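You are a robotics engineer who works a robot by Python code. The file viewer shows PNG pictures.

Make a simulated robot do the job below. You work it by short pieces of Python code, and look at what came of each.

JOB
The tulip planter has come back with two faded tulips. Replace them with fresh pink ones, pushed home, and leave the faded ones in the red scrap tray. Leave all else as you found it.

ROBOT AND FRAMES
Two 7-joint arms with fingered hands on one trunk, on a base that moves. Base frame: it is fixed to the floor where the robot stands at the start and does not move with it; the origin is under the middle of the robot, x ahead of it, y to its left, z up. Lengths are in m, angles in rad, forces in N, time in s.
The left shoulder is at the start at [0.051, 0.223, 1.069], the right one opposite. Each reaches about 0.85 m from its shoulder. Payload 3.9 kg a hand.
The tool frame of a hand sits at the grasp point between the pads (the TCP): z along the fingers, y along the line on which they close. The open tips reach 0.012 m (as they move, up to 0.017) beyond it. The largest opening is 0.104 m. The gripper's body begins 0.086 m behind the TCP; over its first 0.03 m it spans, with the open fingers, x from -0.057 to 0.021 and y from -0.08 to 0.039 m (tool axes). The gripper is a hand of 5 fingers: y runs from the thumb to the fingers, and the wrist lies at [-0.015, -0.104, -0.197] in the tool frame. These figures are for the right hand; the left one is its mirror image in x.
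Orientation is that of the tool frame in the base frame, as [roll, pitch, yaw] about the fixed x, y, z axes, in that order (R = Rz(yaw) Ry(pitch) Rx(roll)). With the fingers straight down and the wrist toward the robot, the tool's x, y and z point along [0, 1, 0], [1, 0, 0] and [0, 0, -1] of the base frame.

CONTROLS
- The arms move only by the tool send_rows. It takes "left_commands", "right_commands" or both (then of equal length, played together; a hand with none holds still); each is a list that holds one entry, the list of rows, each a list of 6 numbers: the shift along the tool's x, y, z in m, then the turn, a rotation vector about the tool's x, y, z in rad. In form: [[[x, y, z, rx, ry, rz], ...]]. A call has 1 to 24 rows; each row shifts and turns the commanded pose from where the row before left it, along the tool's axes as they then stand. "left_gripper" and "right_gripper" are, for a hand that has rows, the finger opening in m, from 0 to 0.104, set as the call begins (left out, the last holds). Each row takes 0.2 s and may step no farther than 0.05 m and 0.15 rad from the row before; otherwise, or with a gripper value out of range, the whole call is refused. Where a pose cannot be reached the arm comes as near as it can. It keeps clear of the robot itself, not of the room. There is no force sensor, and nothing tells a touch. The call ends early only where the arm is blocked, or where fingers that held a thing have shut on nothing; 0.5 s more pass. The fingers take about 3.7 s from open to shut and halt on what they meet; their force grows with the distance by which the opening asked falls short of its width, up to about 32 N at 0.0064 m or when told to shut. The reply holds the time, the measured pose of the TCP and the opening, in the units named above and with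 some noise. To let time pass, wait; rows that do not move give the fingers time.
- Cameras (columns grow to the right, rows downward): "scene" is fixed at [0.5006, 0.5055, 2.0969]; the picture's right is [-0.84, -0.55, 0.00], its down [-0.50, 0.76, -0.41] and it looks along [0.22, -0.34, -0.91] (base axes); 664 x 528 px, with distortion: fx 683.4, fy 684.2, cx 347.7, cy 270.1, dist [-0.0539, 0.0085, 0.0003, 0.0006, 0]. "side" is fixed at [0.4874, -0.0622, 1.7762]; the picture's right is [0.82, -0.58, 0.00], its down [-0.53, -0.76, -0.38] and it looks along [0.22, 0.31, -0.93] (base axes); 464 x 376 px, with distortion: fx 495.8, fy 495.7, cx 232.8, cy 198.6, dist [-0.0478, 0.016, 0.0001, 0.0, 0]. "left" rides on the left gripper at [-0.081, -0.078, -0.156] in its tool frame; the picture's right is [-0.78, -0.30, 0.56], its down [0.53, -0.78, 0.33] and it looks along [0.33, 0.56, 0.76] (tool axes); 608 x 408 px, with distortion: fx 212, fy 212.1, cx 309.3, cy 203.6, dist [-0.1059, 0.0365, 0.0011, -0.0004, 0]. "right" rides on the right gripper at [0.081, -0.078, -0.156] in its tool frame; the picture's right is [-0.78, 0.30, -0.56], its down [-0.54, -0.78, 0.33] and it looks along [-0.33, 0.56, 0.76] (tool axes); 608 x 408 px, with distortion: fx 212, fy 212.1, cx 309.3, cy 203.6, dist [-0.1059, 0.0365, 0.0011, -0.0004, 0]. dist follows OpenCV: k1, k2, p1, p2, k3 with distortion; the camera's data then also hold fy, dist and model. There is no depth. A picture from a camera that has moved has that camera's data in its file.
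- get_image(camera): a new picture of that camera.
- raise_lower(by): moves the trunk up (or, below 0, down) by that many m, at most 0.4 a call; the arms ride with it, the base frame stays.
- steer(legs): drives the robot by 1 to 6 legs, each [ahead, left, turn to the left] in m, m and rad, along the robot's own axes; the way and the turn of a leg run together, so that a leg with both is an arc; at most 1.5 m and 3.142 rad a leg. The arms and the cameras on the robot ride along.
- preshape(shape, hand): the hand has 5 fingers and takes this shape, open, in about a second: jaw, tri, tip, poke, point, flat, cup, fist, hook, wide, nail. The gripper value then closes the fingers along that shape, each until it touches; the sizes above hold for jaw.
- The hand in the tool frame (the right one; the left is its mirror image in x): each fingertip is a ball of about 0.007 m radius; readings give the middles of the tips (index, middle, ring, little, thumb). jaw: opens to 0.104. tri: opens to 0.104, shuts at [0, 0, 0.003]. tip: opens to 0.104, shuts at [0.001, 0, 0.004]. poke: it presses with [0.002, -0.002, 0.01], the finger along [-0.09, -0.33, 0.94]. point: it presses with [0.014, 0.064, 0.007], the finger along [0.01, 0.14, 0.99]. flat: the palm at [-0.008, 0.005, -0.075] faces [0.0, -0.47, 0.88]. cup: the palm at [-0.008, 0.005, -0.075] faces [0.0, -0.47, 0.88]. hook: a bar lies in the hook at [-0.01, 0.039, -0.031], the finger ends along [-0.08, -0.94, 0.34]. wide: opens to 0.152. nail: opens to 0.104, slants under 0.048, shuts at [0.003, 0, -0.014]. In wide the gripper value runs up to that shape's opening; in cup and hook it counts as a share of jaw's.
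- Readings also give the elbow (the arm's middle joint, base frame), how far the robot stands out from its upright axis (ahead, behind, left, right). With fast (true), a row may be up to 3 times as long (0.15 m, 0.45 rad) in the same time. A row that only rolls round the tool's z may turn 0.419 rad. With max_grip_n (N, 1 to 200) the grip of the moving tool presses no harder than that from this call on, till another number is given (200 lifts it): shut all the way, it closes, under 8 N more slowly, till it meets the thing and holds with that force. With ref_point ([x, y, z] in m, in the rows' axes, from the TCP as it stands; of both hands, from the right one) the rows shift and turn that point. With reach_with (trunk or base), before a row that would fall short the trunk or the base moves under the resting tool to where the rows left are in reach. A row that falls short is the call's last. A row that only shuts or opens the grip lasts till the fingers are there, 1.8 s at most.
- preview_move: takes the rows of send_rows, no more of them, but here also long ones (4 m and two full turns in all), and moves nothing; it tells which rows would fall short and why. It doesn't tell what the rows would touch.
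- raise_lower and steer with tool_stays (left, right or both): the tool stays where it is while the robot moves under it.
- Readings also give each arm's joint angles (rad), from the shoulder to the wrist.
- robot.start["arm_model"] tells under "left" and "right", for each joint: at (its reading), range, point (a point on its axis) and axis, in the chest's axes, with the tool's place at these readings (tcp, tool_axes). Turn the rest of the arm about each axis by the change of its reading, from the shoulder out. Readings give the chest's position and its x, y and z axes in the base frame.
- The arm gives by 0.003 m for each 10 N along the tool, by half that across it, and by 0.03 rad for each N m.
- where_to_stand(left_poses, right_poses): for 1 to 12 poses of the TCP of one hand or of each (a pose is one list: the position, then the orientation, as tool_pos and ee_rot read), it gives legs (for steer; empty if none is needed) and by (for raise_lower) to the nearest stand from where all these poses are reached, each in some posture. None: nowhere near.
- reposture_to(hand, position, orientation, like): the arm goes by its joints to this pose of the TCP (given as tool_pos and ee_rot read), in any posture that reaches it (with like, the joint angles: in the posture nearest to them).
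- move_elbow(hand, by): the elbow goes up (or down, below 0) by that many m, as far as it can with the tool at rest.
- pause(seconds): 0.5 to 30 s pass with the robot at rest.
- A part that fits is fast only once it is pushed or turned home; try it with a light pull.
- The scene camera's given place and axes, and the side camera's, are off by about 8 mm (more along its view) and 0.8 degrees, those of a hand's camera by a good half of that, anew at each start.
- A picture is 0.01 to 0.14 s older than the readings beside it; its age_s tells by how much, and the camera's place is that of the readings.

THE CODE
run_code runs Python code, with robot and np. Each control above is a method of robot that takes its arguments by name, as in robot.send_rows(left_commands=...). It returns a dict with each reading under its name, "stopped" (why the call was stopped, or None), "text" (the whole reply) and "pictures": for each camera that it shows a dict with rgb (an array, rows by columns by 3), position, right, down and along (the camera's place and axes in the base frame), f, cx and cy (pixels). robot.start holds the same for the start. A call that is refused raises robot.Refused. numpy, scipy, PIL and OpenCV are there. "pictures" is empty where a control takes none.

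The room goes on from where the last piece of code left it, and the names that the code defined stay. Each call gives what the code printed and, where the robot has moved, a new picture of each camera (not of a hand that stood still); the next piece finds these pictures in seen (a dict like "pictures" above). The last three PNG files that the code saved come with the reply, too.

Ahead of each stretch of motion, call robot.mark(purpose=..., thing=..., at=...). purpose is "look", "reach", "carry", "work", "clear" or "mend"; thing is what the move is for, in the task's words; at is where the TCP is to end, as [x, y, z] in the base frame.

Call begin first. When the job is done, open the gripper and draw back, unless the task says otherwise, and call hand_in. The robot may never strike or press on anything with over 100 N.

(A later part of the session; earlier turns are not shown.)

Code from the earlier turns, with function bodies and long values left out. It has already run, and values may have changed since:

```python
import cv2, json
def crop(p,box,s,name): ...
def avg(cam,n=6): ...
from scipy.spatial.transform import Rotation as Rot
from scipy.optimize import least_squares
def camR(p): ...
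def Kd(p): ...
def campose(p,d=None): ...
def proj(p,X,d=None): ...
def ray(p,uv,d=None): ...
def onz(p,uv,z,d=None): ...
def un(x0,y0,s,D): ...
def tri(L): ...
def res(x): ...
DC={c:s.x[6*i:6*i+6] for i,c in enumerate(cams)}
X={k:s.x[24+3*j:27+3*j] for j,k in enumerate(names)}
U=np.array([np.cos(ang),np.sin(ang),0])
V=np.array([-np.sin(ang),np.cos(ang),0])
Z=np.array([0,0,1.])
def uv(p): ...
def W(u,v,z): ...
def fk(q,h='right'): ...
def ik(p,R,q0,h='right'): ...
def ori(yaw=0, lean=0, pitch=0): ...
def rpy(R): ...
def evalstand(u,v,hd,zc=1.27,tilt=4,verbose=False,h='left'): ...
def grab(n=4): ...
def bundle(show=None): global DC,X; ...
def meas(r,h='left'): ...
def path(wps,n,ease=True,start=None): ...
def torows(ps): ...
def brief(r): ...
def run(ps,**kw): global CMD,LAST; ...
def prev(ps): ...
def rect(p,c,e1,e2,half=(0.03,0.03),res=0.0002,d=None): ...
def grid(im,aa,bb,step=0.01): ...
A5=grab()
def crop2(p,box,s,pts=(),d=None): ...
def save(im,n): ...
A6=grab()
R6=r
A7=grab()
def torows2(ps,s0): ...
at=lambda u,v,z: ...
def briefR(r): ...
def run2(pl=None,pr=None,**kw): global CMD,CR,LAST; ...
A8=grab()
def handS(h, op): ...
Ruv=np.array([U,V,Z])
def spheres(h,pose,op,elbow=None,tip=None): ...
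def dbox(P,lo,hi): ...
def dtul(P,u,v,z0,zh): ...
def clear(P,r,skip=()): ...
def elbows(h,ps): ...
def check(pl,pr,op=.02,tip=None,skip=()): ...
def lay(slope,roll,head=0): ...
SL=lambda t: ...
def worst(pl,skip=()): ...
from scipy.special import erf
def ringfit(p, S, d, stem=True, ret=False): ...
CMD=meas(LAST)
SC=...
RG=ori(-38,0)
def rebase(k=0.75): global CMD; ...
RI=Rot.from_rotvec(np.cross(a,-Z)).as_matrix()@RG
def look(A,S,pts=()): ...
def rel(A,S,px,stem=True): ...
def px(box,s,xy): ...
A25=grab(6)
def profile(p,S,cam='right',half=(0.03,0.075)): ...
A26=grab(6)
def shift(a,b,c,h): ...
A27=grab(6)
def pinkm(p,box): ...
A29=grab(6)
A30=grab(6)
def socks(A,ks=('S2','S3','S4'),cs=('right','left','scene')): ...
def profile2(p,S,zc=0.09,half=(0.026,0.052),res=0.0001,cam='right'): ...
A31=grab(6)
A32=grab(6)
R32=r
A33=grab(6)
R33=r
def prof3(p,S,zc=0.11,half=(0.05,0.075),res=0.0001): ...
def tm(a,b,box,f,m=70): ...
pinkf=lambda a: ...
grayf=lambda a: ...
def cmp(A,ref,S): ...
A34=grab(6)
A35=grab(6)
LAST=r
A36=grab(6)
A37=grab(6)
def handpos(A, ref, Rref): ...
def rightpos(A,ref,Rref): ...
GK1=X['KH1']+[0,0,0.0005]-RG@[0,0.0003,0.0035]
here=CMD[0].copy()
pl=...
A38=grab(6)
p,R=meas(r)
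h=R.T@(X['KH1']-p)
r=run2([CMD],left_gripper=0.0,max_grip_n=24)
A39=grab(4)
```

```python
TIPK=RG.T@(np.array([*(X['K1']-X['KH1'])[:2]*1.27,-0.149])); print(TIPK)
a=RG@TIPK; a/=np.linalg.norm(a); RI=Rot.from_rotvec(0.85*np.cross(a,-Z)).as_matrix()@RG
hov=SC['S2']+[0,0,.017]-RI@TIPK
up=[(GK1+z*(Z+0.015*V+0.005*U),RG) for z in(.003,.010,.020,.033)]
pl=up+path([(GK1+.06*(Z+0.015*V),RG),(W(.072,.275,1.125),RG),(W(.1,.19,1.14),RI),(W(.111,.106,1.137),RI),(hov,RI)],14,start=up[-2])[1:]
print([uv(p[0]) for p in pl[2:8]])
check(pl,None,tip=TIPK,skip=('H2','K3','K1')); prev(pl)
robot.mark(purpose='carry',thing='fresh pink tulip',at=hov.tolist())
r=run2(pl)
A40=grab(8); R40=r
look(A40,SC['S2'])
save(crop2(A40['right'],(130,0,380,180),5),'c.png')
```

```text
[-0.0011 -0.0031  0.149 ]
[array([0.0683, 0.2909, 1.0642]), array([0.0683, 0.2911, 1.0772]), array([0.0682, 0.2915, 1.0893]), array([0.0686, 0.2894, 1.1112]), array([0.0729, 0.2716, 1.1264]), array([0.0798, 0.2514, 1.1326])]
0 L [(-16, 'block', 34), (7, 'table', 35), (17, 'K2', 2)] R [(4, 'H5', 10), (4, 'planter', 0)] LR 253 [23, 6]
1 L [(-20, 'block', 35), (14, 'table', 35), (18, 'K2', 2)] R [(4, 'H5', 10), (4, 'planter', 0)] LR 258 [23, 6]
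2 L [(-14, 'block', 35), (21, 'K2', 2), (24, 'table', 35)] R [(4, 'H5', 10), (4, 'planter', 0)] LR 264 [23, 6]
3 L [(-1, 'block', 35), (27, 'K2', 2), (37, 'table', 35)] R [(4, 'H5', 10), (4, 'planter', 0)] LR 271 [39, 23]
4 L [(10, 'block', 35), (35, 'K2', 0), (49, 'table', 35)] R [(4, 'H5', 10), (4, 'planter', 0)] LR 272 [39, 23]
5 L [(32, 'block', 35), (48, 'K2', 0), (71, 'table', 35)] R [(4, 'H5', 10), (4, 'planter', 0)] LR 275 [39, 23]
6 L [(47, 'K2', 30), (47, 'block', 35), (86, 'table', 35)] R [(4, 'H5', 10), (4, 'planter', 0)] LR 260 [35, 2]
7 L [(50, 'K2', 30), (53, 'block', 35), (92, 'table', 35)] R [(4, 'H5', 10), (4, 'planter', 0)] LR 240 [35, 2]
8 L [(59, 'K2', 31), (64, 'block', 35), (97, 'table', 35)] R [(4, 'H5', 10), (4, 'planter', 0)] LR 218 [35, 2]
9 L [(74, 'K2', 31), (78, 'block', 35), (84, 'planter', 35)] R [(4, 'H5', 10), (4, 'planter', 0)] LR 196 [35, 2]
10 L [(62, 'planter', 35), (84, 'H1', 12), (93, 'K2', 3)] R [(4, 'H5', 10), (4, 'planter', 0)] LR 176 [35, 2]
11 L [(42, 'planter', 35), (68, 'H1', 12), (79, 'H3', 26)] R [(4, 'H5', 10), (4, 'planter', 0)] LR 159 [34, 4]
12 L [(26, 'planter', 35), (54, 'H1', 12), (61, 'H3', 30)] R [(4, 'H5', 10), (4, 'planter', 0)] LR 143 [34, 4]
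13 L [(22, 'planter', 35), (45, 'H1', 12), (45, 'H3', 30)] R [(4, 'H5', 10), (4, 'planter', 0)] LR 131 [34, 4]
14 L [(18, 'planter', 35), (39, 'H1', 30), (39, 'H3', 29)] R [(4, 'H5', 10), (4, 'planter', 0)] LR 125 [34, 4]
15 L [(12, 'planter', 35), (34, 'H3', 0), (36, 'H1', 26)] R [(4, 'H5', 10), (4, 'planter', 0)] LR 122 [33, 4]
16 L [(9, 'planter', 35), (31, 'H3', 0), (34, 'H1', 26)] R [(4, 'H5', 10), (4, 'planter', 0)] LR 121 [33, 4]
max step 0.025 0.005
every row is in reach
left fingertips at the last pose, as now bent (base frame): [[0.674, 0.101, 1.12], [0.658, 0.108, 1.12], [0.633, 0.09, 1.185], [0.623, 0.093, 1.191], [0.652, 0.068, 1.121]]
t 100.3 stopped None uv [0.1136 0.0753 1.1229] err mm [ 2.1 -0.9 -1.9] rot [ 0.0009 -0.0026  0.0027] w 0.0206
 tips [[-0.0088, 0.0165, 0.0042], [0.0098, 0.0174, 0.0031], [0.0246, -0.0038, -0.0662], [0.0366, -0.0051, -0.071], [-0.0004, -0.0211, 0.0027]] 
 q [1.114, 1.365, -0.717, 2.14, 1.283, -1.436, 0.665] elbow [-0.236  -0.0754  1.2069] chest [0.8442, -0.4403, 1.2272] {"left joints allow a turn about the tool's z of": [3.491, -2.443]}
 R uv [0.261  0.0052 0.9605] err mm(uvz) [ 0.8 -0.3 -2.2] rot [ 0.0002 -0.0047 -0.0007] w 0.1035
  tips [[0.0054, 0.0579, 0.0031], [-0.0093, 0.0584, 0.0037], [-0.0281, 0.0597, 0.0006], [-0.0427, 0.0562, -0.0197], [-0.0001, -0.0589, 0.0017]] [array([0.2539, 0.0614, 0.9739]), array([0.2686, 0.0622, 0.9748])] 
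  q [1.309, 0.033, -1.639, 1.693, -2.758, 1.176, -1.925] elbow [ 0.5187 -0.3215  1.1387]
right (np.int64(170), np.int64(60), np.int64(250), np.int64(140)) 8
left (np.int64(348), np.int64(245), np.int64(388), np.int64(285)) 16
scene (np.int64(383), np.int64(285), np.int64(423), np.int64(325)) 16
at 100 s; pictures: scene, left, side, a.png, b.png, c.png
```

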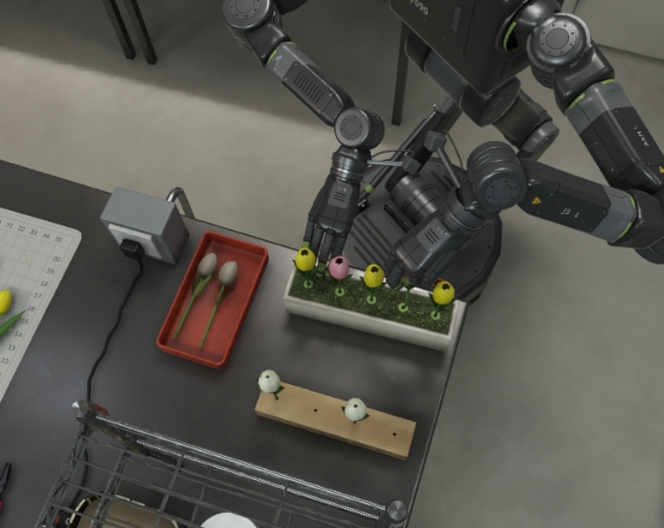

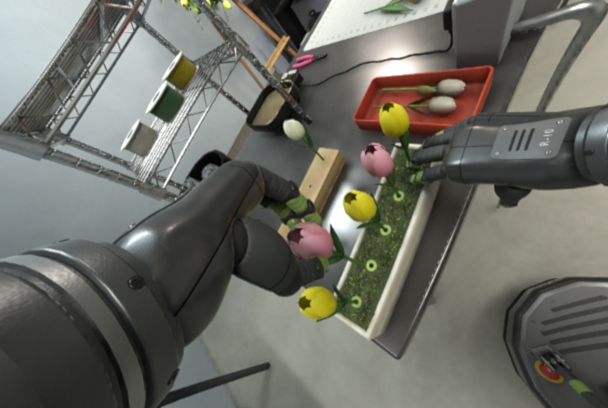

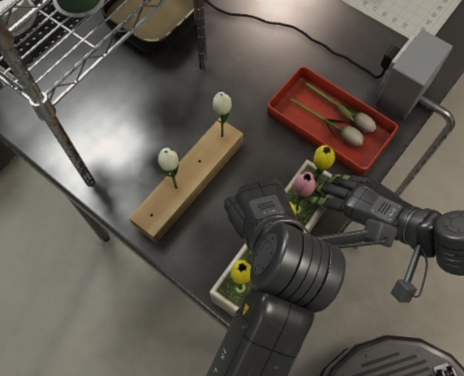

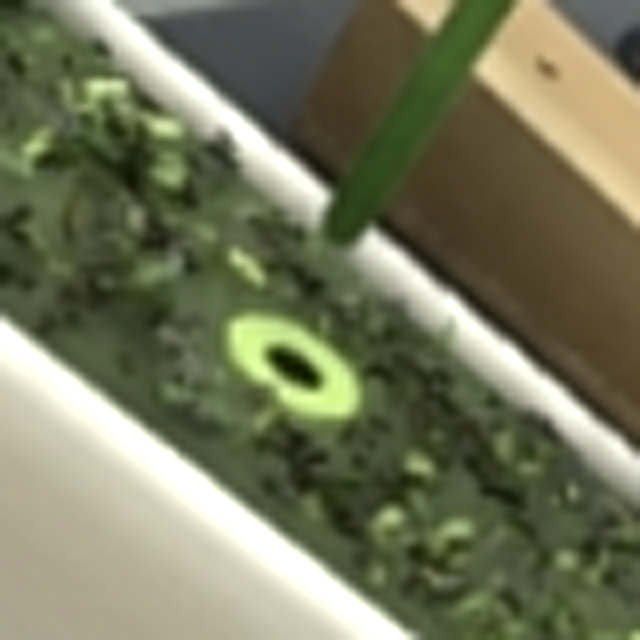

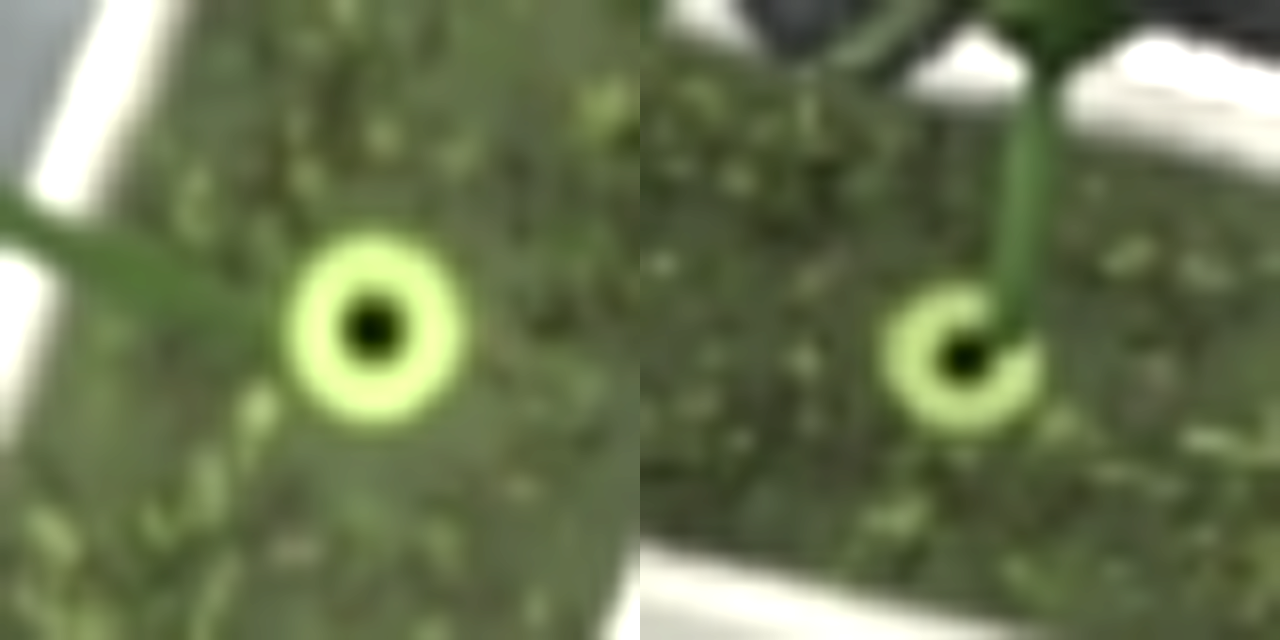

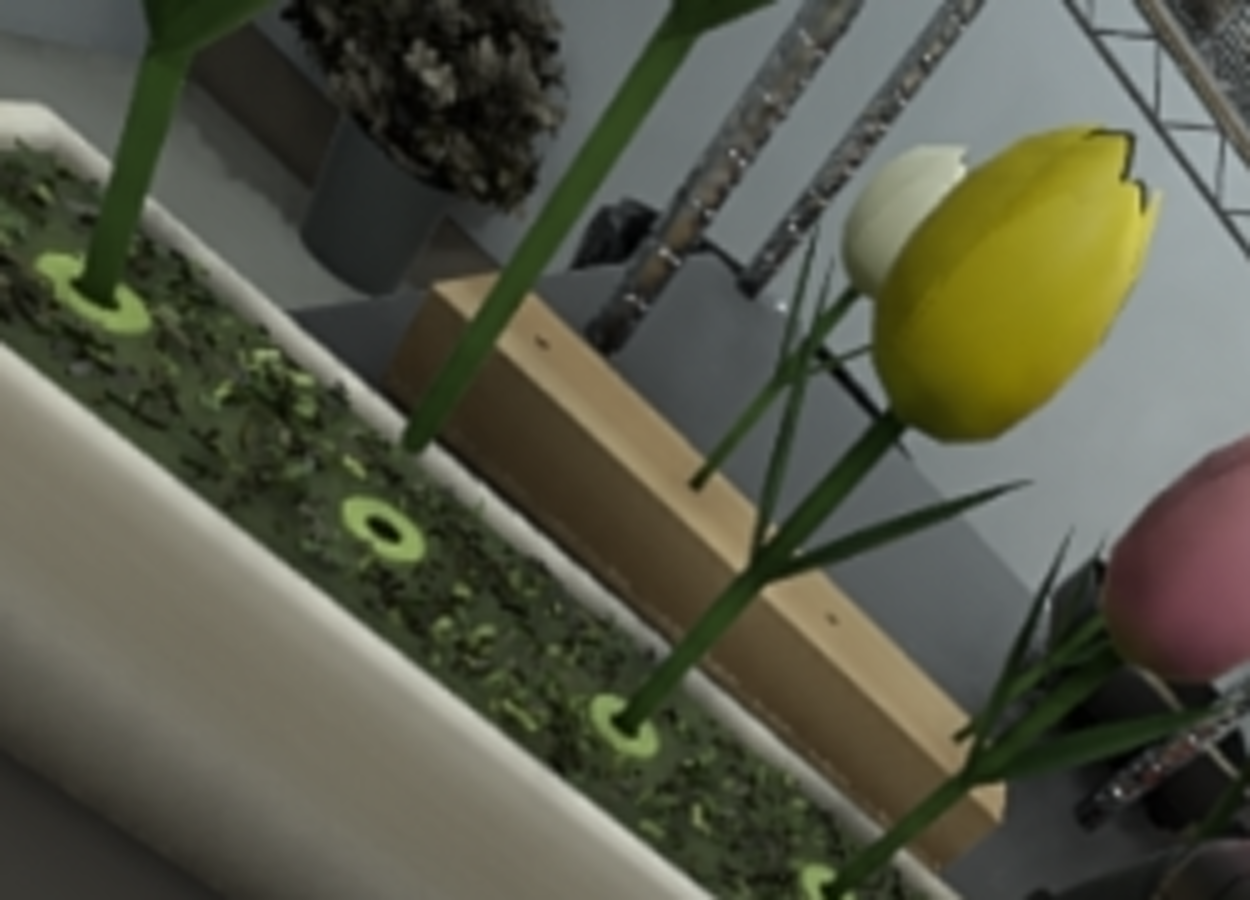

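```python
o=rel(A40,SC['S2'],dict(tip=dict(right=px((170,60),8,(344,228)),scene=px((383,285),16,(375,327))),
  tip3=dict(right=px((170,60),8,(344,228)),scene=px((383,285),16,(375,327)),left=px((348,245),16,(255,330)))))
p,R=meas(LAST); hc=p+R@[0.0002,-0.001,0.003]; print('head',(1000*Ruv@(hc-SC['S2'])).round(2))
print((proj(A40['left'],SC['S2']+o['tip'],DC['left'])+ringfit(A40['left'],SC['S2'],DC['left'])-proj(A40['left'],SC['S2'],DC['left'])-[348,245]+.5)*16)
print(socks(A40,('S1','S2','S3')))
print(pinkm(A40['left'],(280,215,340,265)),pinkm(A39['left'],(280,215,334,265)))
```

```text
ring offsets {'right': array([  38.8693, -213.6431]), 'left': array([ 0.6544, -0.9207]), 'scene': array([ 0.0031, -0.226 ])}
tip [  73.25  -90.02 -219.67] [-17.88 -11.79 -33.74  -9.55]
tip3 [  52.21  -39.39 -252.13] [-15.26 -42.2  -31.3   19.8   65.97  -0.53]
head [  1.18  -1.67 161.08]
[1734.0768  311.9083]
{'S1': array([0.0545, 0.0741, 0.9613]), 'S2': array([0.1123, 0.0762, 0.9611]), 'S3': array([0.1699, 0.078 , 0.961 ])}
[ 309.4441  240.1958 1320.75  ] [ 311.2399  240.9992 1266.    ]
at 100 s; pictures: none, as the robot has not moved
```

```python
def rel(A,S,pxs):
    off={c:ringfit(A[c],S,DC[c])-proj(A[c],S,DC[c]) for c in('right','left','scene')}
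    print('ring offsets',off); out={}
    for k,D in pxs.items():
        f=lambda x:np.concatenate([(proj(A[c],S+x,DC[c])+off[c]-D[c]) for c in D])
        s=least_squares(f,[0,0,.01]); out[k]=s.x; print(k,(1000*Ruv@s.x).round(2),s.fun.round(2))
    return out,off
print(px((170,60),8,(294,368)),ringfit(A40['right'],SC['S2'],DC['right']))
o,off=rel(A40,SC['S2'],dict(tip=dict(right=px((170,60),8,(344,228)),scene=px((383,285),16,(375,327))),
  tip3=dict(right=px((170,60),8,(344,228)),scene=px((383,285),16,(375,327)),left=px((348,245),16,(255,330)))))
print((proj(A40['left'],SC['S2']+o['tip'],DC['left'])+off['left']-[348,245]+.5)*16)
tipw=SC['S2']+o['tip3']
for f in(.25,.5): print((proj(A40['right'],tipw+f*(hc-tipw),DC['right'])+off['right']-[130,0]+.5)*5)
```

```text
[206.3125 105.5625] [206.3911 105.352 ]
ring offsets {'right': array([ 1.1472, -2.2792]), 'left': array([ 0.6544, -0.9207]), 'scene': array([ 0.0031, -0.226 ])}
tip [-3.58  1.85 17.7 ] [-0.31 -0.21 -0.8  -0.01]
tip3 [-3.82  2.71 17.51] [-0.17 -0.45 -0.8   0.51  0.64  0.07]
[274.2461 333.0759]
[513.3828 280.9344]
[636.9146  85.4093]
at 100 s; pictures: none, as the robot has not moved
```

```python
a=-0.0047*U+0.0033*V-0.1435*Z; a/=np.linalg.norm(a)
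RI=Rot.from_rotvec(np.cross(a,-Z)).as_matrix()@RI
tgt=CMD[0]-0.001*U+0.001*V-0.0105*Z
robot.mark(purpose='carry',thing='fresh pink tulip',at=tgt.tolist())
r=run2(path([(tgt,RI)],5))
A41=grab(8); R41=r
look(A41,SC['S2'])
save(np.hstack([profile(A41['right'],SC[k]) for k in('S1','S2','S3')]),'c.png')
```

```text
t 101.5 stopped None uv [0.1118 0.0769 1.1131] err mm [ 1.2 -0.6 -1.2] rot [-0.0042 -0.0018 -0.0014] w 0.0211
 tips [[-0.0088, 0.0165, 0.0042], [0.0098, 0.0174, 0.0031], [0.0246, -0.0038, -0.0662], [0.0366, -0.0051, -0.071], [0.0014, -0.0218, 0.0033]] 
 q [1.073, 1.4, -0.721, 2.133, 1.309, -1.361, 0.661] elbow [-0.2427 -0.0803  1.2066] chest [0.8441, -0.4403, 1.2272] {"left joints allow a turn about the tool's z of": [3.491, -2.618]}
 R uv [0.2609 0.0052 0.9605] err mm(uvz) [ 0.7 -0.3 -2.2] rot [ 0.0002 -0.0047 -0.0007] w 0.1035
  tips [[0.0054, 0.0579, 0.0031], [-0.0093, 0.0584, 0.0037], [-0.0281, 0.0597, 0.0006], [-0.0427, 0.0562, -0.0197], [-0.0001, -0.0589, 0.0017]] [array([0.2538, 0.0614, 0.9739]), array([0.2685, 0.0622, 0.9748])] 
  q [1.309, 0.033, -1.639, 1.695, -2.758, 1.176, -1.925] elbow [ 0.5187 -0.3215  1.1387]
right (np.int64(170), np.int64(60), np.int64(250), np.int64(140)) 8
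left (np.int64(343), np.int64(245), np.int64(383), np.int64(285)) 16
scene (np.int64(383), np.int64(285), np.int64(423), np.int64(325)) 16
at 102 s; pictures: scene, left, side, a.png, b.png, c.png
```

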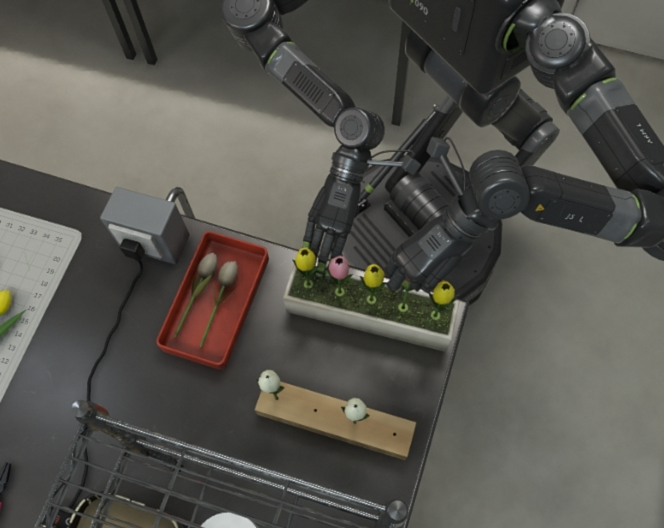

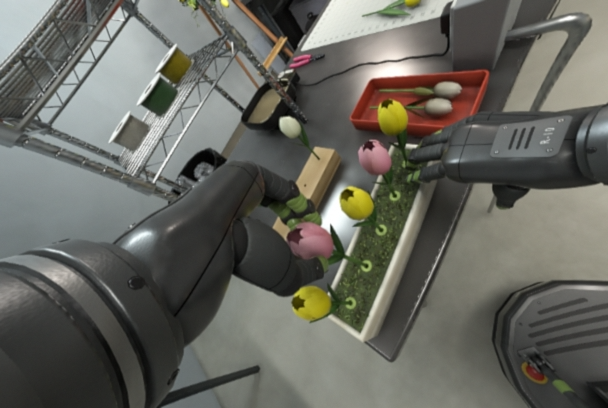

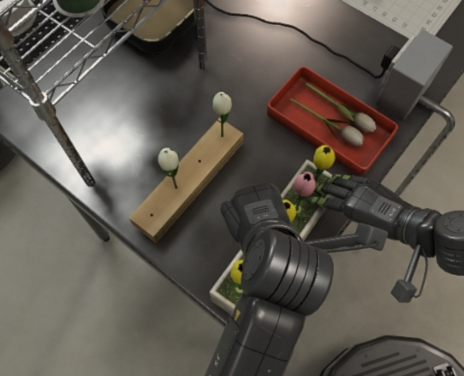

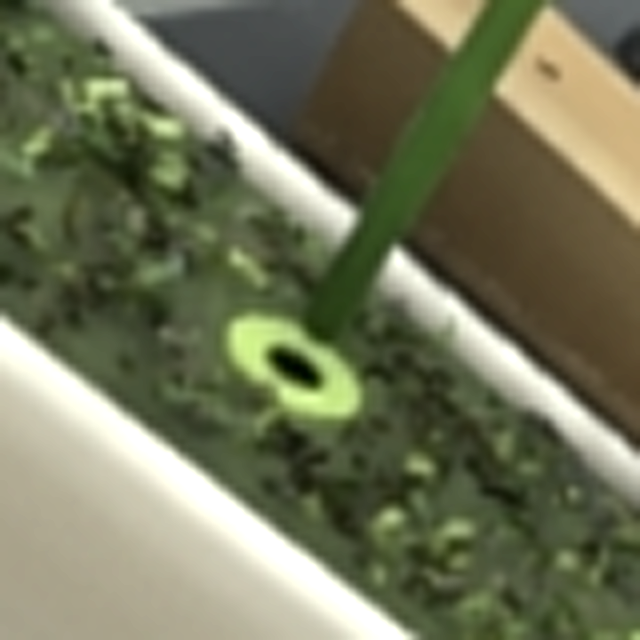

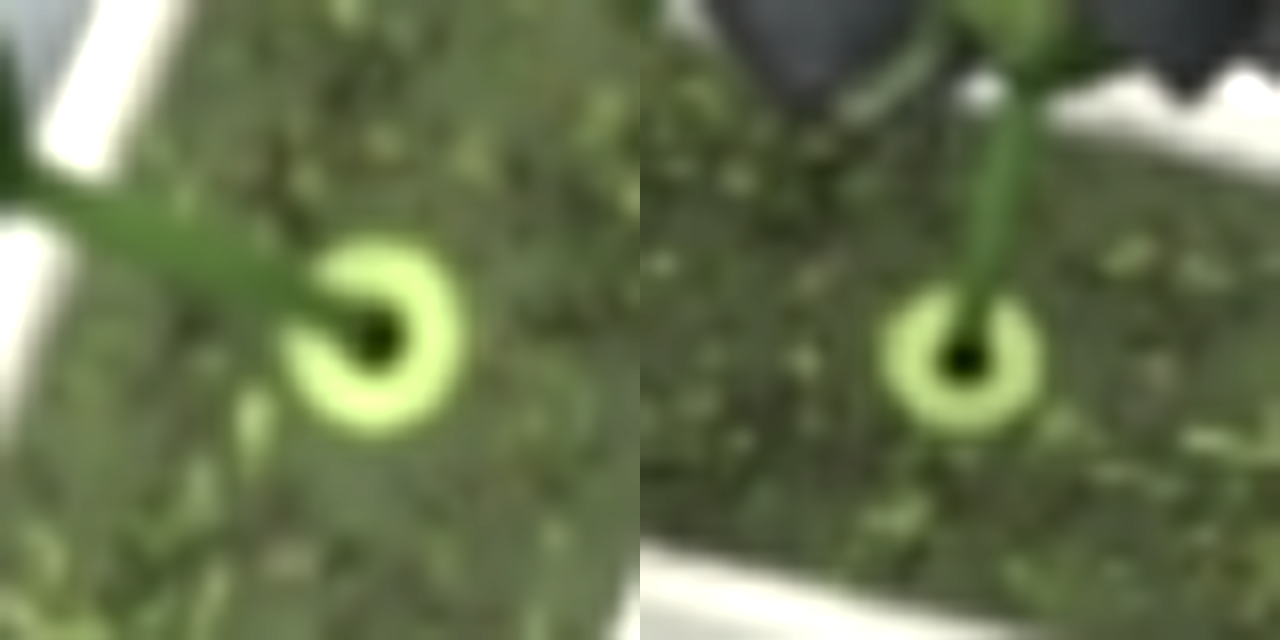

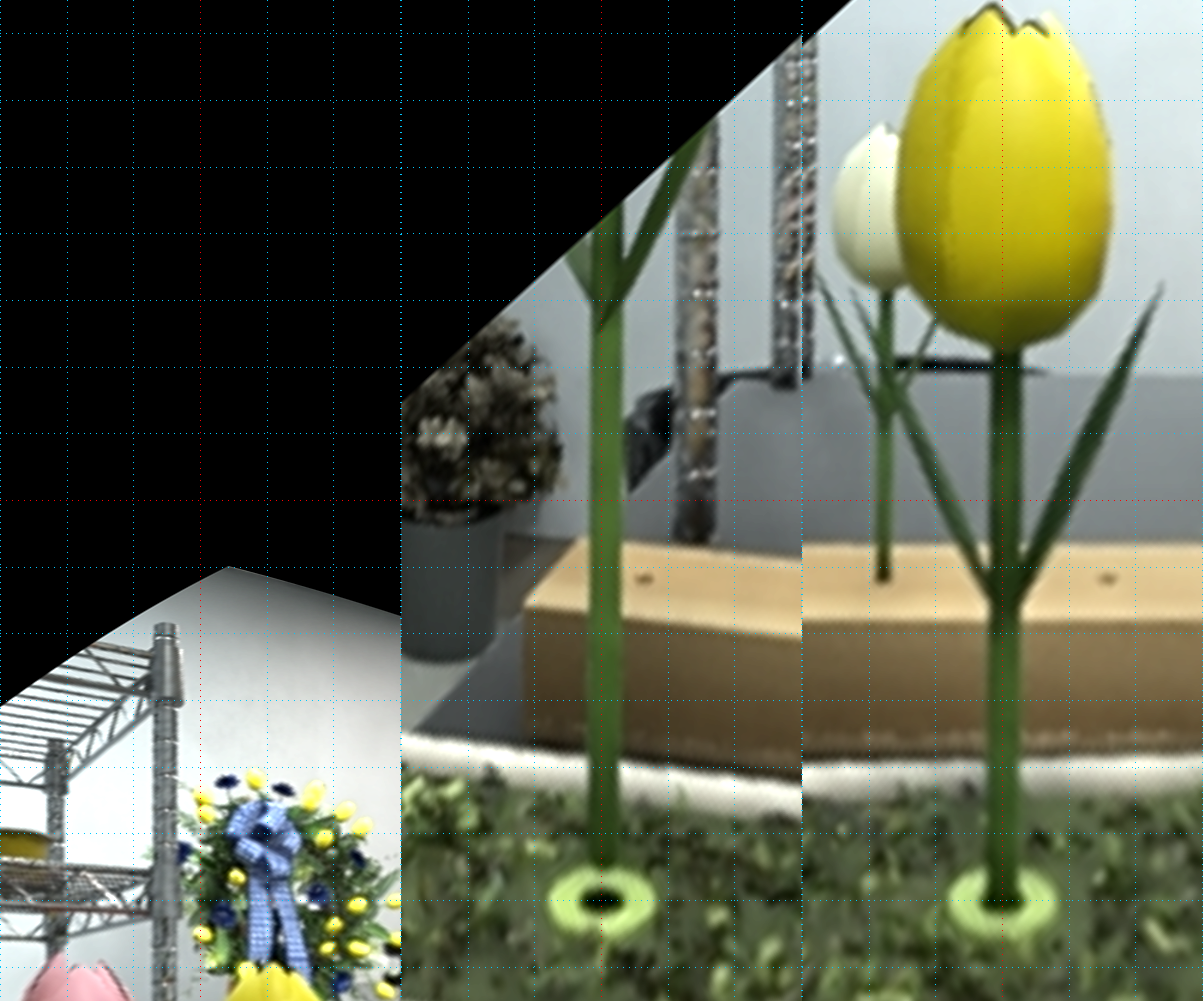

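```python
P1=CMD[0]-0.0003*U
robot.mark(purpose='work',thing='fresh pink tulip',at=[float(P1[0]),float(P1[1]),1.069])
r=run2([(P1-z*Z,RI) for z in(.0025,.005,.008,.0115,.015)])
assert abs(meas(r)[0][2]-CMD[0][2]+0.001)<0.0015
A42=grab(4); R42=r; c=pinkm(A42['left'],(280,215,334,265)); c0=pinkm(A41['left'],(280,215,334,265)); print(c,c0); assert np.linalg.norm(c[:2]-c0[:2])<1.2
r=run2([(np.r_[P1[:2],z],RI) for z in(1.094,1.086,1.079,1.0745)])
A43=grab(6); R43=r
assert abs(meas(r)[0][2]-CMD[0][2]+0.001)<0.0015
r=run2([(np.r_[P1[:2],z],RI) for z in(1.0712,1.068,1.0655,1.063,1.063,1.063)])
A44=grab(6); R44=r
save(np.hstack([profile(A['right'],SC['S2']) for A in(A43,A44)]+[profile(A44['right'],SC['S3'])]),'c.png')
print(handpos(A44,A43,R43),'commanded',-11.5)
```

```text
t 102.8 stopped None uv [0.112  0.0754 1.0987] err mm [ 2.1 -1.9 -0.6] rot [-0.0042 -0.0018  0.0006] w 0.0211
 tips [[-0.0088, 0.0165, 0.0042], [0.0098, 0.0174, 0.0031], [0.0246, -0.0038, -0.0662], [0.0366, -0.0051, -0.071], [0.0014, -0.0218, 0.0033]] 
 q [1.033, 1.421, -0.738, 2.15, 1.285, -1.309, 0.675] elbow [-0.2468 -0.0866  1.2093] chest [0.8441, -0.4403, 1.2272] {"left joints allow a turn about the tool's z of": [3.491, -2.443]}
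 R uv [0.261  0.0053 0.9604] err mm(uvz) [ 0.8 -0.2 -2.3] rot [ 0.0002 -0.0047 -0.0007] w 0.1035
  tips [[0.0054, 0.0579, 0.0031], [-0.0093, 0.0584, 0.0037], [-0.0281, 0.0597, 0.0006], [-0.0427, 0.0562, -0.0197], [-0.0001, -0.0589, 0.0017]] [array([0.2539, 0.0615, 0.9738]), array([0.2686, 0.0623, 0.9747])] 
  q [1.309, 0.033, -1.639, 1.695, -2.758, 1.176, -1.925] elbow [ 0.5187 -0.3215  1.1387]
[ 310.0005  240.5097 1280.75  ] [ 309.6106  240.3627 1315.25  ]
t 104.0 stopped None uv [0.1106 0.0769 1.0744] err mm [ 0.4 -0.9 -0.1] rot [-0.0042 -0.0018  0.0006] w 0.0211
 tips [[-0.0088, 0.0165, 0.0042], [0.0098, 0.0174, 0.0031], [0.0246, -0.0038, -0.0662], [0.0366, -0.0051, -0.071], [0.0014, -0.0218, 0.0033]] 
 q [0.974, 1.443, -0.77, 2.161, 1.237, -1.229, 0.691] elbow [-0.256  -0.0917  1.2083] chest [0.8441, -0.4403, 1.2272] {"left joints allow a turn about the tool's z of": [3.491, -2.443]}
 R uv [0.2609 0.0052 0.9605] err mm(uvz) [ 0.7 -0.3 -2.2] rot [ 0.0002 -0.0047 -0.0007] w 0.1035
  tips [[0.0054, 0.0579, 0.0031], [-0.0093, 0.0584, 0.0037], [-0.0281, 0.0597, 0.0006], [-0.0427, 0.0562, -0.0197], [-0.0001, -0.0589, 0.0017]] [array([0.2538, 0.0614, 0.9739]), array([0.2685, 0.0622, 0.9748])] 
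  q [1.309, 0.033, -1.639, 1.695, -2.758, 1.176, -1.925] elbow [ 0.5187 -0.3215  1.1387]
t 105.3 stopped None uv [0.1105 0.0773 1.0682] err mm [ 0.1 -0.5  5.2] rot [ 0.0036 -0.0037 -0.0001] w 0.0214
 tips [[-0.0088, 0.0165, 0.0042], [0.009, 0.017, 0.0032], [0.0246, -0.0038, -0.0662], [0.0366, -0.0051, -0.071], [0.0014, -0.0218, 0.0033]] 
 q [0.955, 1.45, -0.777, 2.166, 1.22, -1.201, 0.7] elbow [-0.2546 -0.0935  1.2088] chest [0.8436, -0.4406, 1.2273] {"left joints allow a turn about the tool's z of": [3.491, -2.269]}
 R uv [0.2606 0.0057 0.962 ] err mm(uvz) [ 0.4  0.2 -0.7] rot [ 0.0002 -0.0047 -0.0007] w 0.1035
  tips [[0.0054, 0.0579, 0.0031], [-0.0093, 0.0584, 0.0037], [-0.0281, 0.0597, 0.0006], [-0.0427, 0.0562, -0.0197], [-0.0001, -0.0589, 0.0017]] [array([0.2535, 0.0619, 0.9754]), array([0.2682, 0.0627, 0.9763])] 
  q [1.309, 0.031, -1.639, 1.693, -2.758, 1.176, -1.927] elbow [ 0.5181 -0.3192  1.1403]
(array([ 0.65, -0.57, -5.52]), np.float64(0.1), 31) commanded -11.5
at 105 s; pictures: scene, left, side, c.png
```

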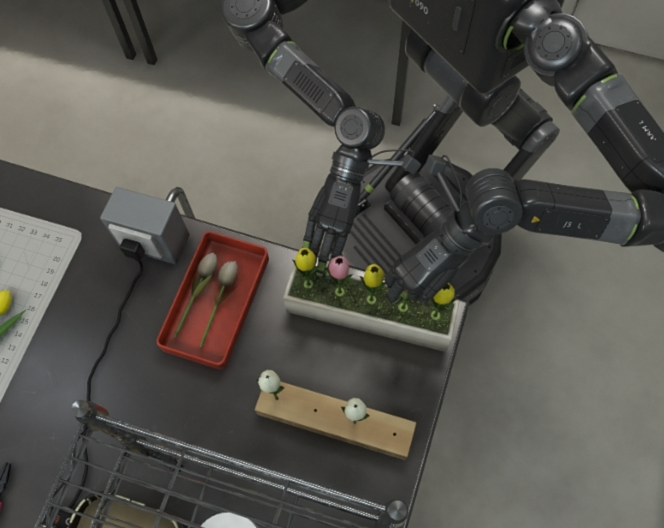

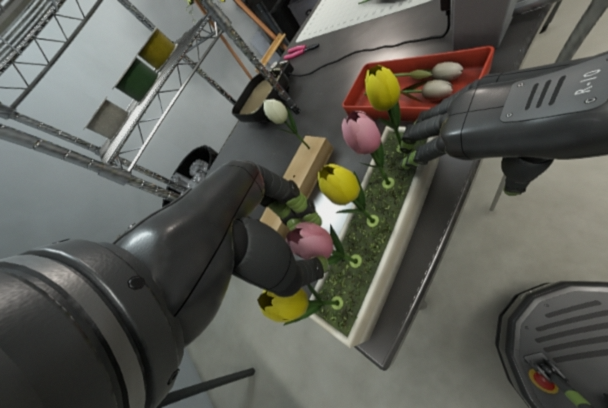

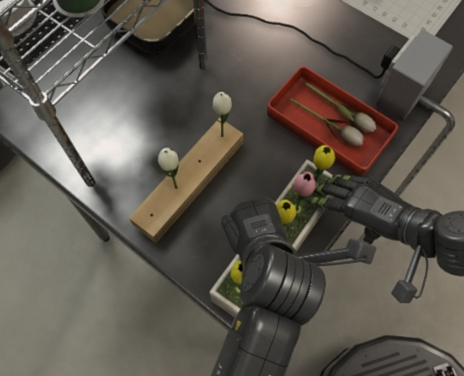

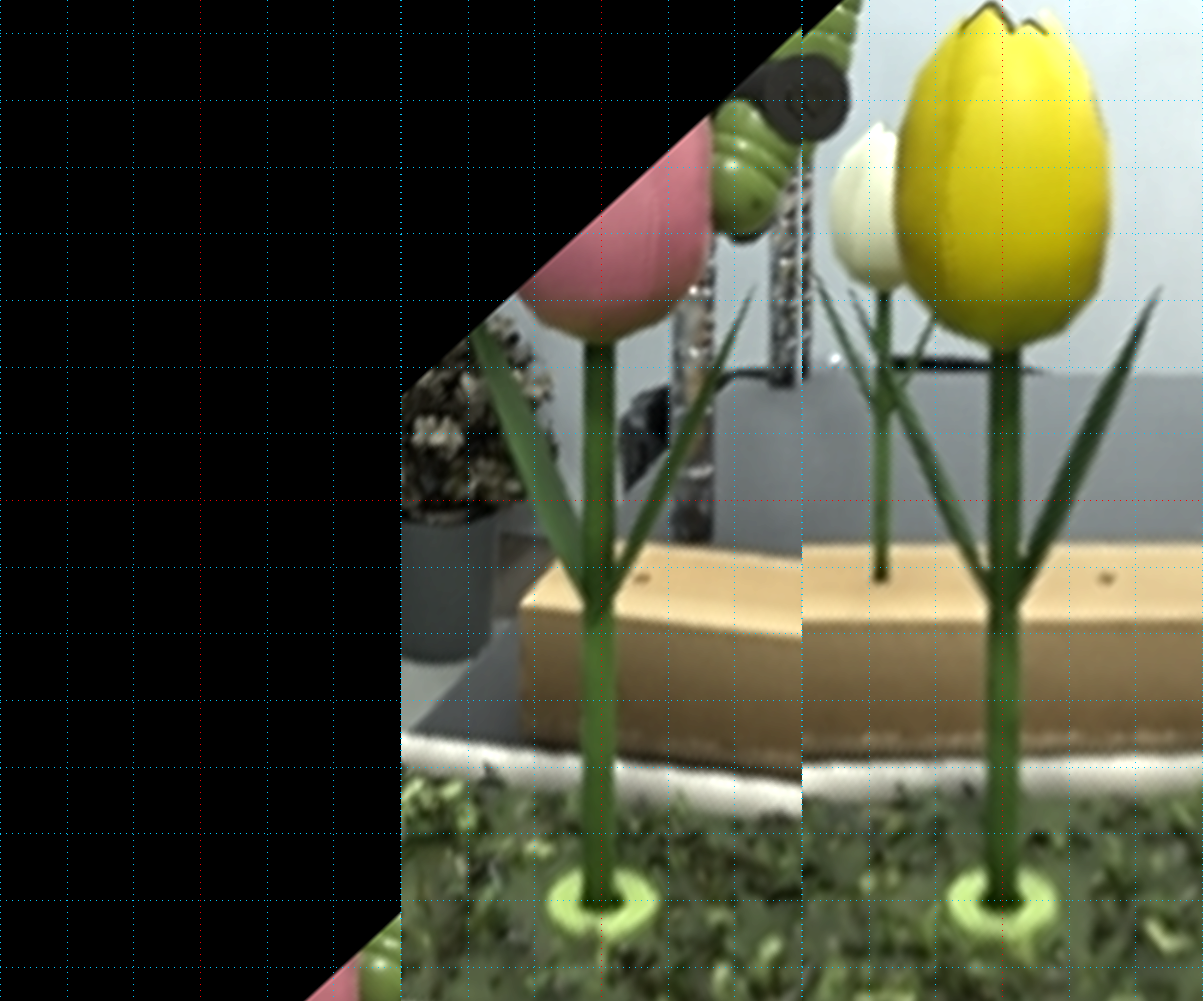

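```python
def ringfit(p,S,d,stem=True,ret=False):
    c0=proj(p,S,d); cam=campose(p,d)[0]
    e=max(np.linalg.norm(proj(p,S+0.018*k,d)-c0) for k in(U,V,-U,-V)); n=int(e*1.2)+2
    xs,ys=np.meshgrid(np.arange(int(c0[0])-n,int(c0[0])+n+1),np.arange(int(c0[1])-n,int(c0[1])+n+1)); xs=xs.ravel(); ys=ys.ravel()
    H,Wd=p['rgb'].shape[:2]; ok=(xs>=0)&(ys>=0)&(xs<Wd)&(ys<H); xs=xs[ok]; ys=ys[ok]
    K,D_=Kd(p); nn=cv2.undistortPointsIter(np.stack([xs,ys],1)[:,None].astype(float),K,D_,None,None,(3,50,1e-9))[:,0]
    vv=np.c_[nn,np.ones(len(nn))]@campose(p,d)[1].T; Q=(cam+vv*((S[2]-cam[2])/vv[:,2:3])-S)[:,:2]*1000
    rgb=p['rgb'][ys,xs].astype(float); g=rgb@[.4,.6,0]; gg=rgb[:,1]-rgb[:,2]
    w=(S-cam)[:2]; w/=np.linalg.norm(w)
    best=max(((gg[(abs(np.hypot(*(Q-[a,b]).T)-5.8)<2)].mean(),a,b) for a in range(-6,7) for b in range(-6,7)))
    x=np.array([best[1],best[2],8.2,3.2,np.percentile(g,40),np.percentile(g[np.hypot(*(Q-best[1:]).T)<8],85),1.0,20.])
    lo=[-9,-9,7.5,2.6,0,0,.3,-60]; hi=[9,9,9,3.8,255,300,3,120]
    for it in range(2):
        D=Q-x[:2]; m=np.hypot(*D.T)<11.5
        if stem: m&=~((D@w>0)&(abs(D@[w[1],-w[0]])<4.0))
        def f(x):
            r=np.hypot(*(Q[m]-x[:2]).T); a=.5+.5*erf((x[2]-r)/x[6]); b=.5+.5*erf((x[3]-r)/x[6])
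            return x[4]+(x[5]-x[4])*a+(x[7]-x[5])*b-g[m]
        x=least_squares(f,x,loss='soft_l1',f_scale=8,bounds=(lo,hi)).x
    C=S+np.r_[x[:2]/1000,0]
    return (C,x) if ret else proj(p,C,d)
def rise(A,ref):
    # in the reference picture's geometry: rise of tulip, of the planter at S2, of the block (should be 0)
    pa=dict(ref['right']); pb=dict(pa); pb['rgb']=A['right']['rgb']; S=SC['S2']; d=DC['right']
    c,w=ray(pa,ringfit(pa,S,d),d); S2_=tri([(c,w),(S,Z)]); S2_=c+w*((S2_-c)@w); e1=np.cross(w,Z); e1/=np.linalg.norm(e1)
    a,b=[rect(q,S2_+[0,0,.04],e1,Z,(.035,.065),res=.0001,d=d)[0].astype(np.float32) for q in(pa,pb)]
    t=tm(a,b,(300,150,500,250),pinkf); g=tm(a,b,(150,980,550,1130),grayf); k=tm(a,b,(400,490,640,680),grayf)
    return dict(tulip_vs_planter=round(t[1]-g[1],1),planter=round(g[1]-k[1],1),raw=(t,g,k))
print('free',rise(A43,A44))
robot.mark(purpose='work',thing='fresh pink tulip',at=[float(P1[0]),float(P1[1]),1.0735])
import io,contextlib
PT=[]
for zs in((1.066,1.068,1.069),(1.0696,1.070),(1.0706,1.071),(1.0716,1.072),(1.0728,1.0733)):
    with contextlib.redirect_stdout(io.StringIO()): r=run2([(np.r_[P1[:2],z],RI) for z in zs])
    A=grab(5); PT.append((zs[-1],A,r)); q=rise(A,A44); h=handpos(A,A44,R44)
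    print(zs[-1],r['t'],'read',meas(r)[0][2],'hand',h[0],'short',round(h[0][2]-5.52-1000*(zs[-1]-1.0745),2),q)
    if q['tulip_vs_planter']>0.9 or q['planter']>0.9: break
```

```text
free {'tulip_vs_planter': 5.4, 'planter': -0.3, 'raw': ((-0.6, 5.3, 1.0), (-0.5, -0.1, 0.98), (-0.4, 0.2, 0.98))}
1.069 106.8 read 1.0698 hand [-0.08  0.33  0.68] short 0.66 {'tulip_vs_planter': 0.8, 'planter': -0.3, 'raw': ((-0.7, 0.6, 0.99), (-0.4, -0.2, 0.98), (-0.8, 0.1, 1.0))}
1.07 107.3 read 1.0698 hand [-0.12  0.29  0.73] short -0.29 {'tulip_vs_planter': 0.7, 'planter': -0.2, 'raw': ((-1.0, 0.6, 1.0), (-0.5, -0.1, 0.98), (-0.8, 0.1, 1.0))}
1.071 108.0 read 1.0702 hand [0.3  0.62 1.16] short -0.86 {'tulip_vs_planter': 1.0, 'planter': -0.3, 'raw': ((-0.6, 0.9, 1.0), (-0.4, -0.1, 0.98), (-0.7, 0.2, 1.0))}
at 108 s; pictures: scene, side
```

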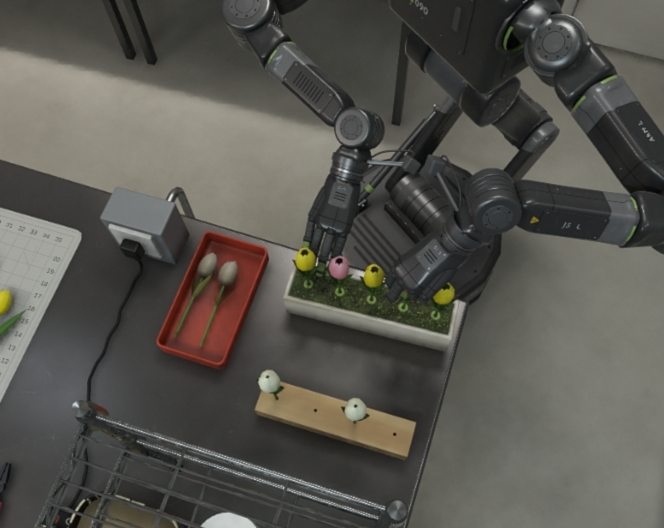

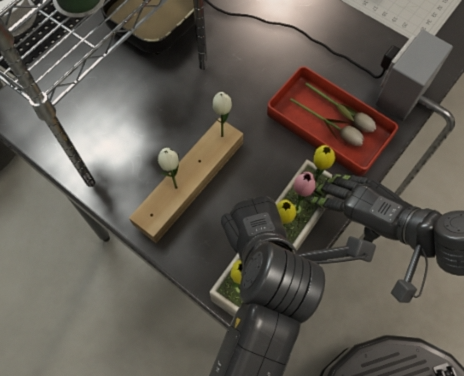

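```python
ref=PT[0][1]
for z,A,r in PT[1:]: print(z,rise(A,ref))
for zs in((1.0716,1.072,1.072),(1.0726,1.073,1.073),(1.074,1.0745,1.0745)):
    with contextlib.redirect_stdout(io.StringIO()): r=run2([(np.r_[P1[:2],z],RI) for z in zs])
    A=grab(5); PT.append((zs[-1],A,r)); q=rise(A,ref); h=handpos(A,A44,R44)
    print(zs[-1],r['t'],'read',meas(r)[0][2],'hand',h[0],'short',round(h[0][2]-5.52-1000*(zs[-1]-1.0745),2),q)
    if q['tulip_vs_planter']>1.5 or q['planter']>0.9: break
```

```text
1.07 {'tulip_vs_planter': -0.1, 'planter': 0.1, 'raw': ((-0.2, 0.0, 1.0), (-0.1, 0.1, 0.99), (0.0, 0.0, 1.0))}
1.071 {'tulip_vs_planter': 0.2, 'planter': 0.0, 'raw': ((0.0, 0.3, 1.0), (0.1, 0.1, 0.99), (0.1, 0.1, 1.0))}
1.072 108.9 read 1.0708 hand [0.25 0.65 2.52] short -0.5 {'tulip_vs_planter': 1.4, 'planter': 0.0, 'raw': ((0.2, 1.5, 0.99), (0.1, 0.1, 0.99), (-0.2, 0.1, 1.0))}
1.073 109.5 read 1.0723 hand [0.07 0.92 3.54] short -0.48 {'tulip_vs_planter': 2.6, 'planter': 0.0, 'raw': ((0.1, 2.7, 0.99), (0.0, 0.1, 0.99), (0.0, 0.1, 0.99))}
at 110 s; pictures: scene, side
```

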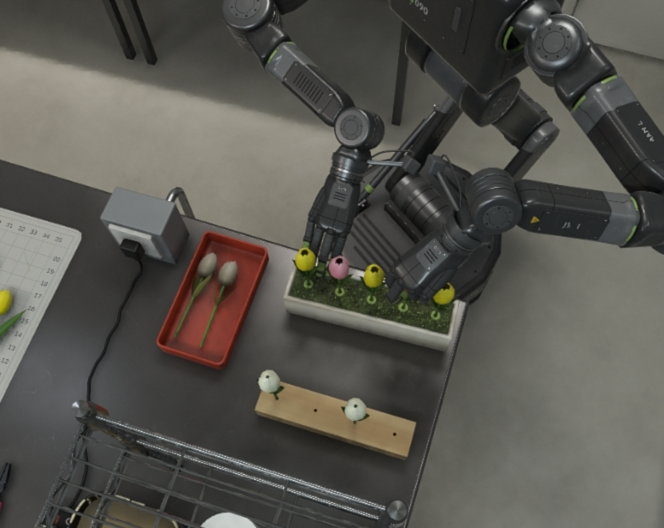

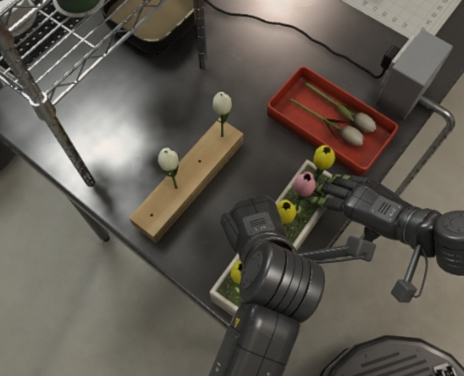

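```python
def campnp(A,ref,P,cam='left',d=None):
    g=lambda p:cv2.cvtColor(p['rgb'],cv2.COLOR_RGB2GRAY); p0=ref[cam]; d=DC[cam]; P=np.array(P); q=proj(p0,P,d)
    ok=(q[:,0]>10)&(q[:,0]<598)&(q[:,1]>10)&(q[:,1]<398); P=P[ok]; q=q[ok].astype(np.float32)
    a=g(p0); b=g(A[cam]); b=np.clip(b*(a.mean()/b.mean()),0,255).astype(np.uint8)
    q1=cv2.calcOpticalFlowPyrLK(a,b,q[:,None],None,winSize=(15,15),maxLevel=2)[0][:,0]
    f=lambda x:(proj(p0,P,d+x)-q1).ravel()
    s=least_squares(f,least_squares(f,np.zeros(6),loss='soft_l1',f_scale=.1,x_scale=1e-3).x,loss='cauchy',f_scale=.2,x_scale=1e-3)
    return campose(p0,d),campose(p0,d+s.x),np.median(abs(s.fun)).round(2),len(P)
def tcpshift(res,Rref):
    (c0,R0_),(c1,R1),e,n=res; t=R0_.T@(meas(Rref)[0]-c0)
    return (1000*Ruv@(c1+R1@t-meas(Rref)[0])).round(2),np.degrees(Ruv@Rot.from_matrix(R1@R0_.T).as_rotvec()).round(2),e,n
p0=A6['left']
ST=[W(u,v,z) for u,v,z in((.387,.024,.926),(.515,.024,.926),(.388,.261,.926),(.516,.261,.926),(.553,.024,.889),(.553,.093,.889),(.405,.442,.889),(.553,.024,1.017),(.555,.093,1.015),(.67,.025,1.017),(.603,-.066,0))]
ST+=[onz(p0,q,.895,DC['left']) for q in((380,46),(415,26),(265,80),(340,52))]+[onz(p0,q,.25,DC['left']) for q in((545,360),(587,390))]
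for q in((45,90),(85,60),(150,20),(200,90)):
    c,w=ray(p0,q,DC['left']); ST.append(c+w*((W(0,.47,0)-c)@V)/(w@V))
PLN=[X[k]+du*U+dv*V for k in('S1','S2','S3','S5') for du,dv in((0,0),(.025,-.01),(-.02,-.015))]+[X['S4']+.025*U,X['S4']-.02*V,X['S5']+.134*Z,X['S2']+.134*Z,X['Pfr']]
for n,A in(('open',A5),('lift',A7),('down',A8)):
    print(n,'vs room',tcpshift(campnp(A,A6,ST),R6),'vs planter',tcpshift(campnp(A,A6,PLN),R6))
save(np.hstack([crop2(A['left'],(280,205,355,285),7) for A in(A6,A7,A8)]),'a.png')
```

```text
open vs room (array([-0.33, -0.36,  0.29]), array([-0.03,  0.07, -0.02]), np.float64(0.05), 21) vs planter (array([-0.42, -0.62,  0.19]), array([-0.05,  0.05, -0.1 ]), np.float64(0.04), 15)
lift vs room (array([-1.38,  0.56, 12.39]), array([-0.01, -0.12, -0.09]), np.float64(0.12), 21) vs planter (array([1.5 , 0.63, 0.43]), array([0.4 , 3.36, 0.  ]), np.float64(0.08), 15)
down vs room (array([-0.93,  2.46,  7.63]), array([-0.85,  1.16, -0.17]), np.float64(0.6), 21) vs planter (array([0.53, 0.37, 0.26]), array([-0.02,  0.09, -0.49]), np.float64(0.09), 15)
at 110 s; pictures: a.png
```

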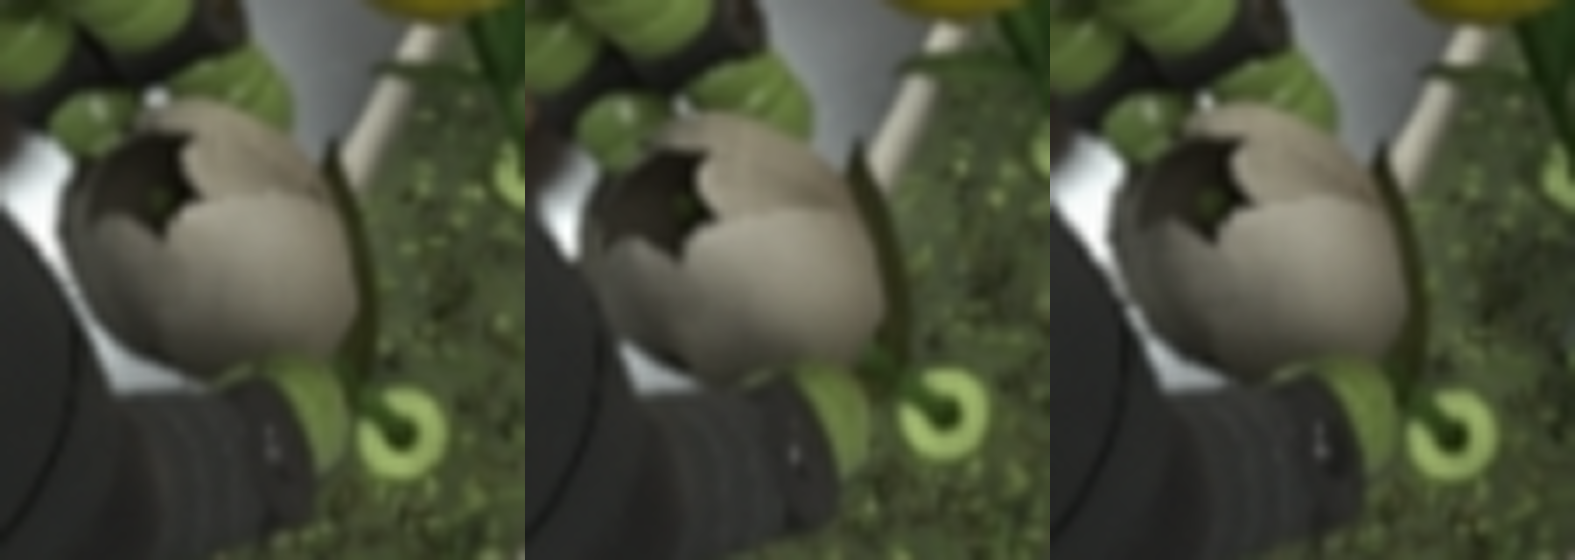

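```python
robot.mark(purpose='mend',thing='fresh pink tulip',at=[float(P1[0]),float(P1[1]),1.071])
r=run2([(np.r_[P1[:2],z],RI) for z in(1.0722,1.0715)]+[(np.r_[P1[:2],1.0715],RI)]*5,left_gripper=0.043)
A45=grab(6); R45=r
print(rise(A45,ref))
save(np.hstack([profile(A['right'],SC['S2']) for A in(ref,A45)]+[profile(A45['right'],SC[k]) for k in('S3','S4')]),'c.png')
save(crop2(A45['left'],(240,90,450,350),5,[SC[k]+[0,0,z] for k in('S1','S2','S3','S4') for z in(0,.108,.134)],DC['left']),'b.png')
```

```text
t 112.1 stopped None uv [0.1102 0.0779 1.0702] err mm [-0.3 -0.  -1.3] rot [-0.0042 -0.0018  0.0006] w 0.0413
 tips [[-0.0089, 0.0282, 0.0037], [0.0088, 0.0283, 0.0031], [0.0246, -0.0068, -0.0557], [0.0363, -0.0075, -0.0617], [0.0002, -0.0295, 0.003]] 
 q [0.962, 1.445, -0.77, 2.162, 1.229, -1.218, 0.695] elbow [-0.2551 -0.0918  1.2084] chest [0.8425, -0.44, 1.2268] {"left joints allow a turn about the tool's z of": [3.491, -2.269]}
 R uv [0.261  0.0071 0.9605] err mm(uvz) [ 0.8  1.6 -2.2] rot [ 0.0002 -0.0047 -0.0007] w 0.1035
  tips [[0.0054, 0.0579, 0.0031], [-0.0093, 0.0584, 0.0037], [-0.0281, 0.0597, 0.0006], [-0.0427, 0.0562, -0.0197], [-0.0001, -0.0589, 0.0017]] [array([0.2539, 0.0633, 0.9739]), array([0.2686, 0.0641, 0.9748])] 
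  q [1.309, 0.033, -1.639, 1.695, -2.758, 1.176, -1.925] elbow [ 0.5195 -0.3208  1.141 ]
{'tulip_vs_planter': -0.4, 'planter': 0.1, 'raw': ((1.3, -0.3, 0.99), (0.1, 0.1, 0.98), (0.9, 0.0, 0.99))}
at 112 s; pictures: scene, left, side, c.png, b.png
```

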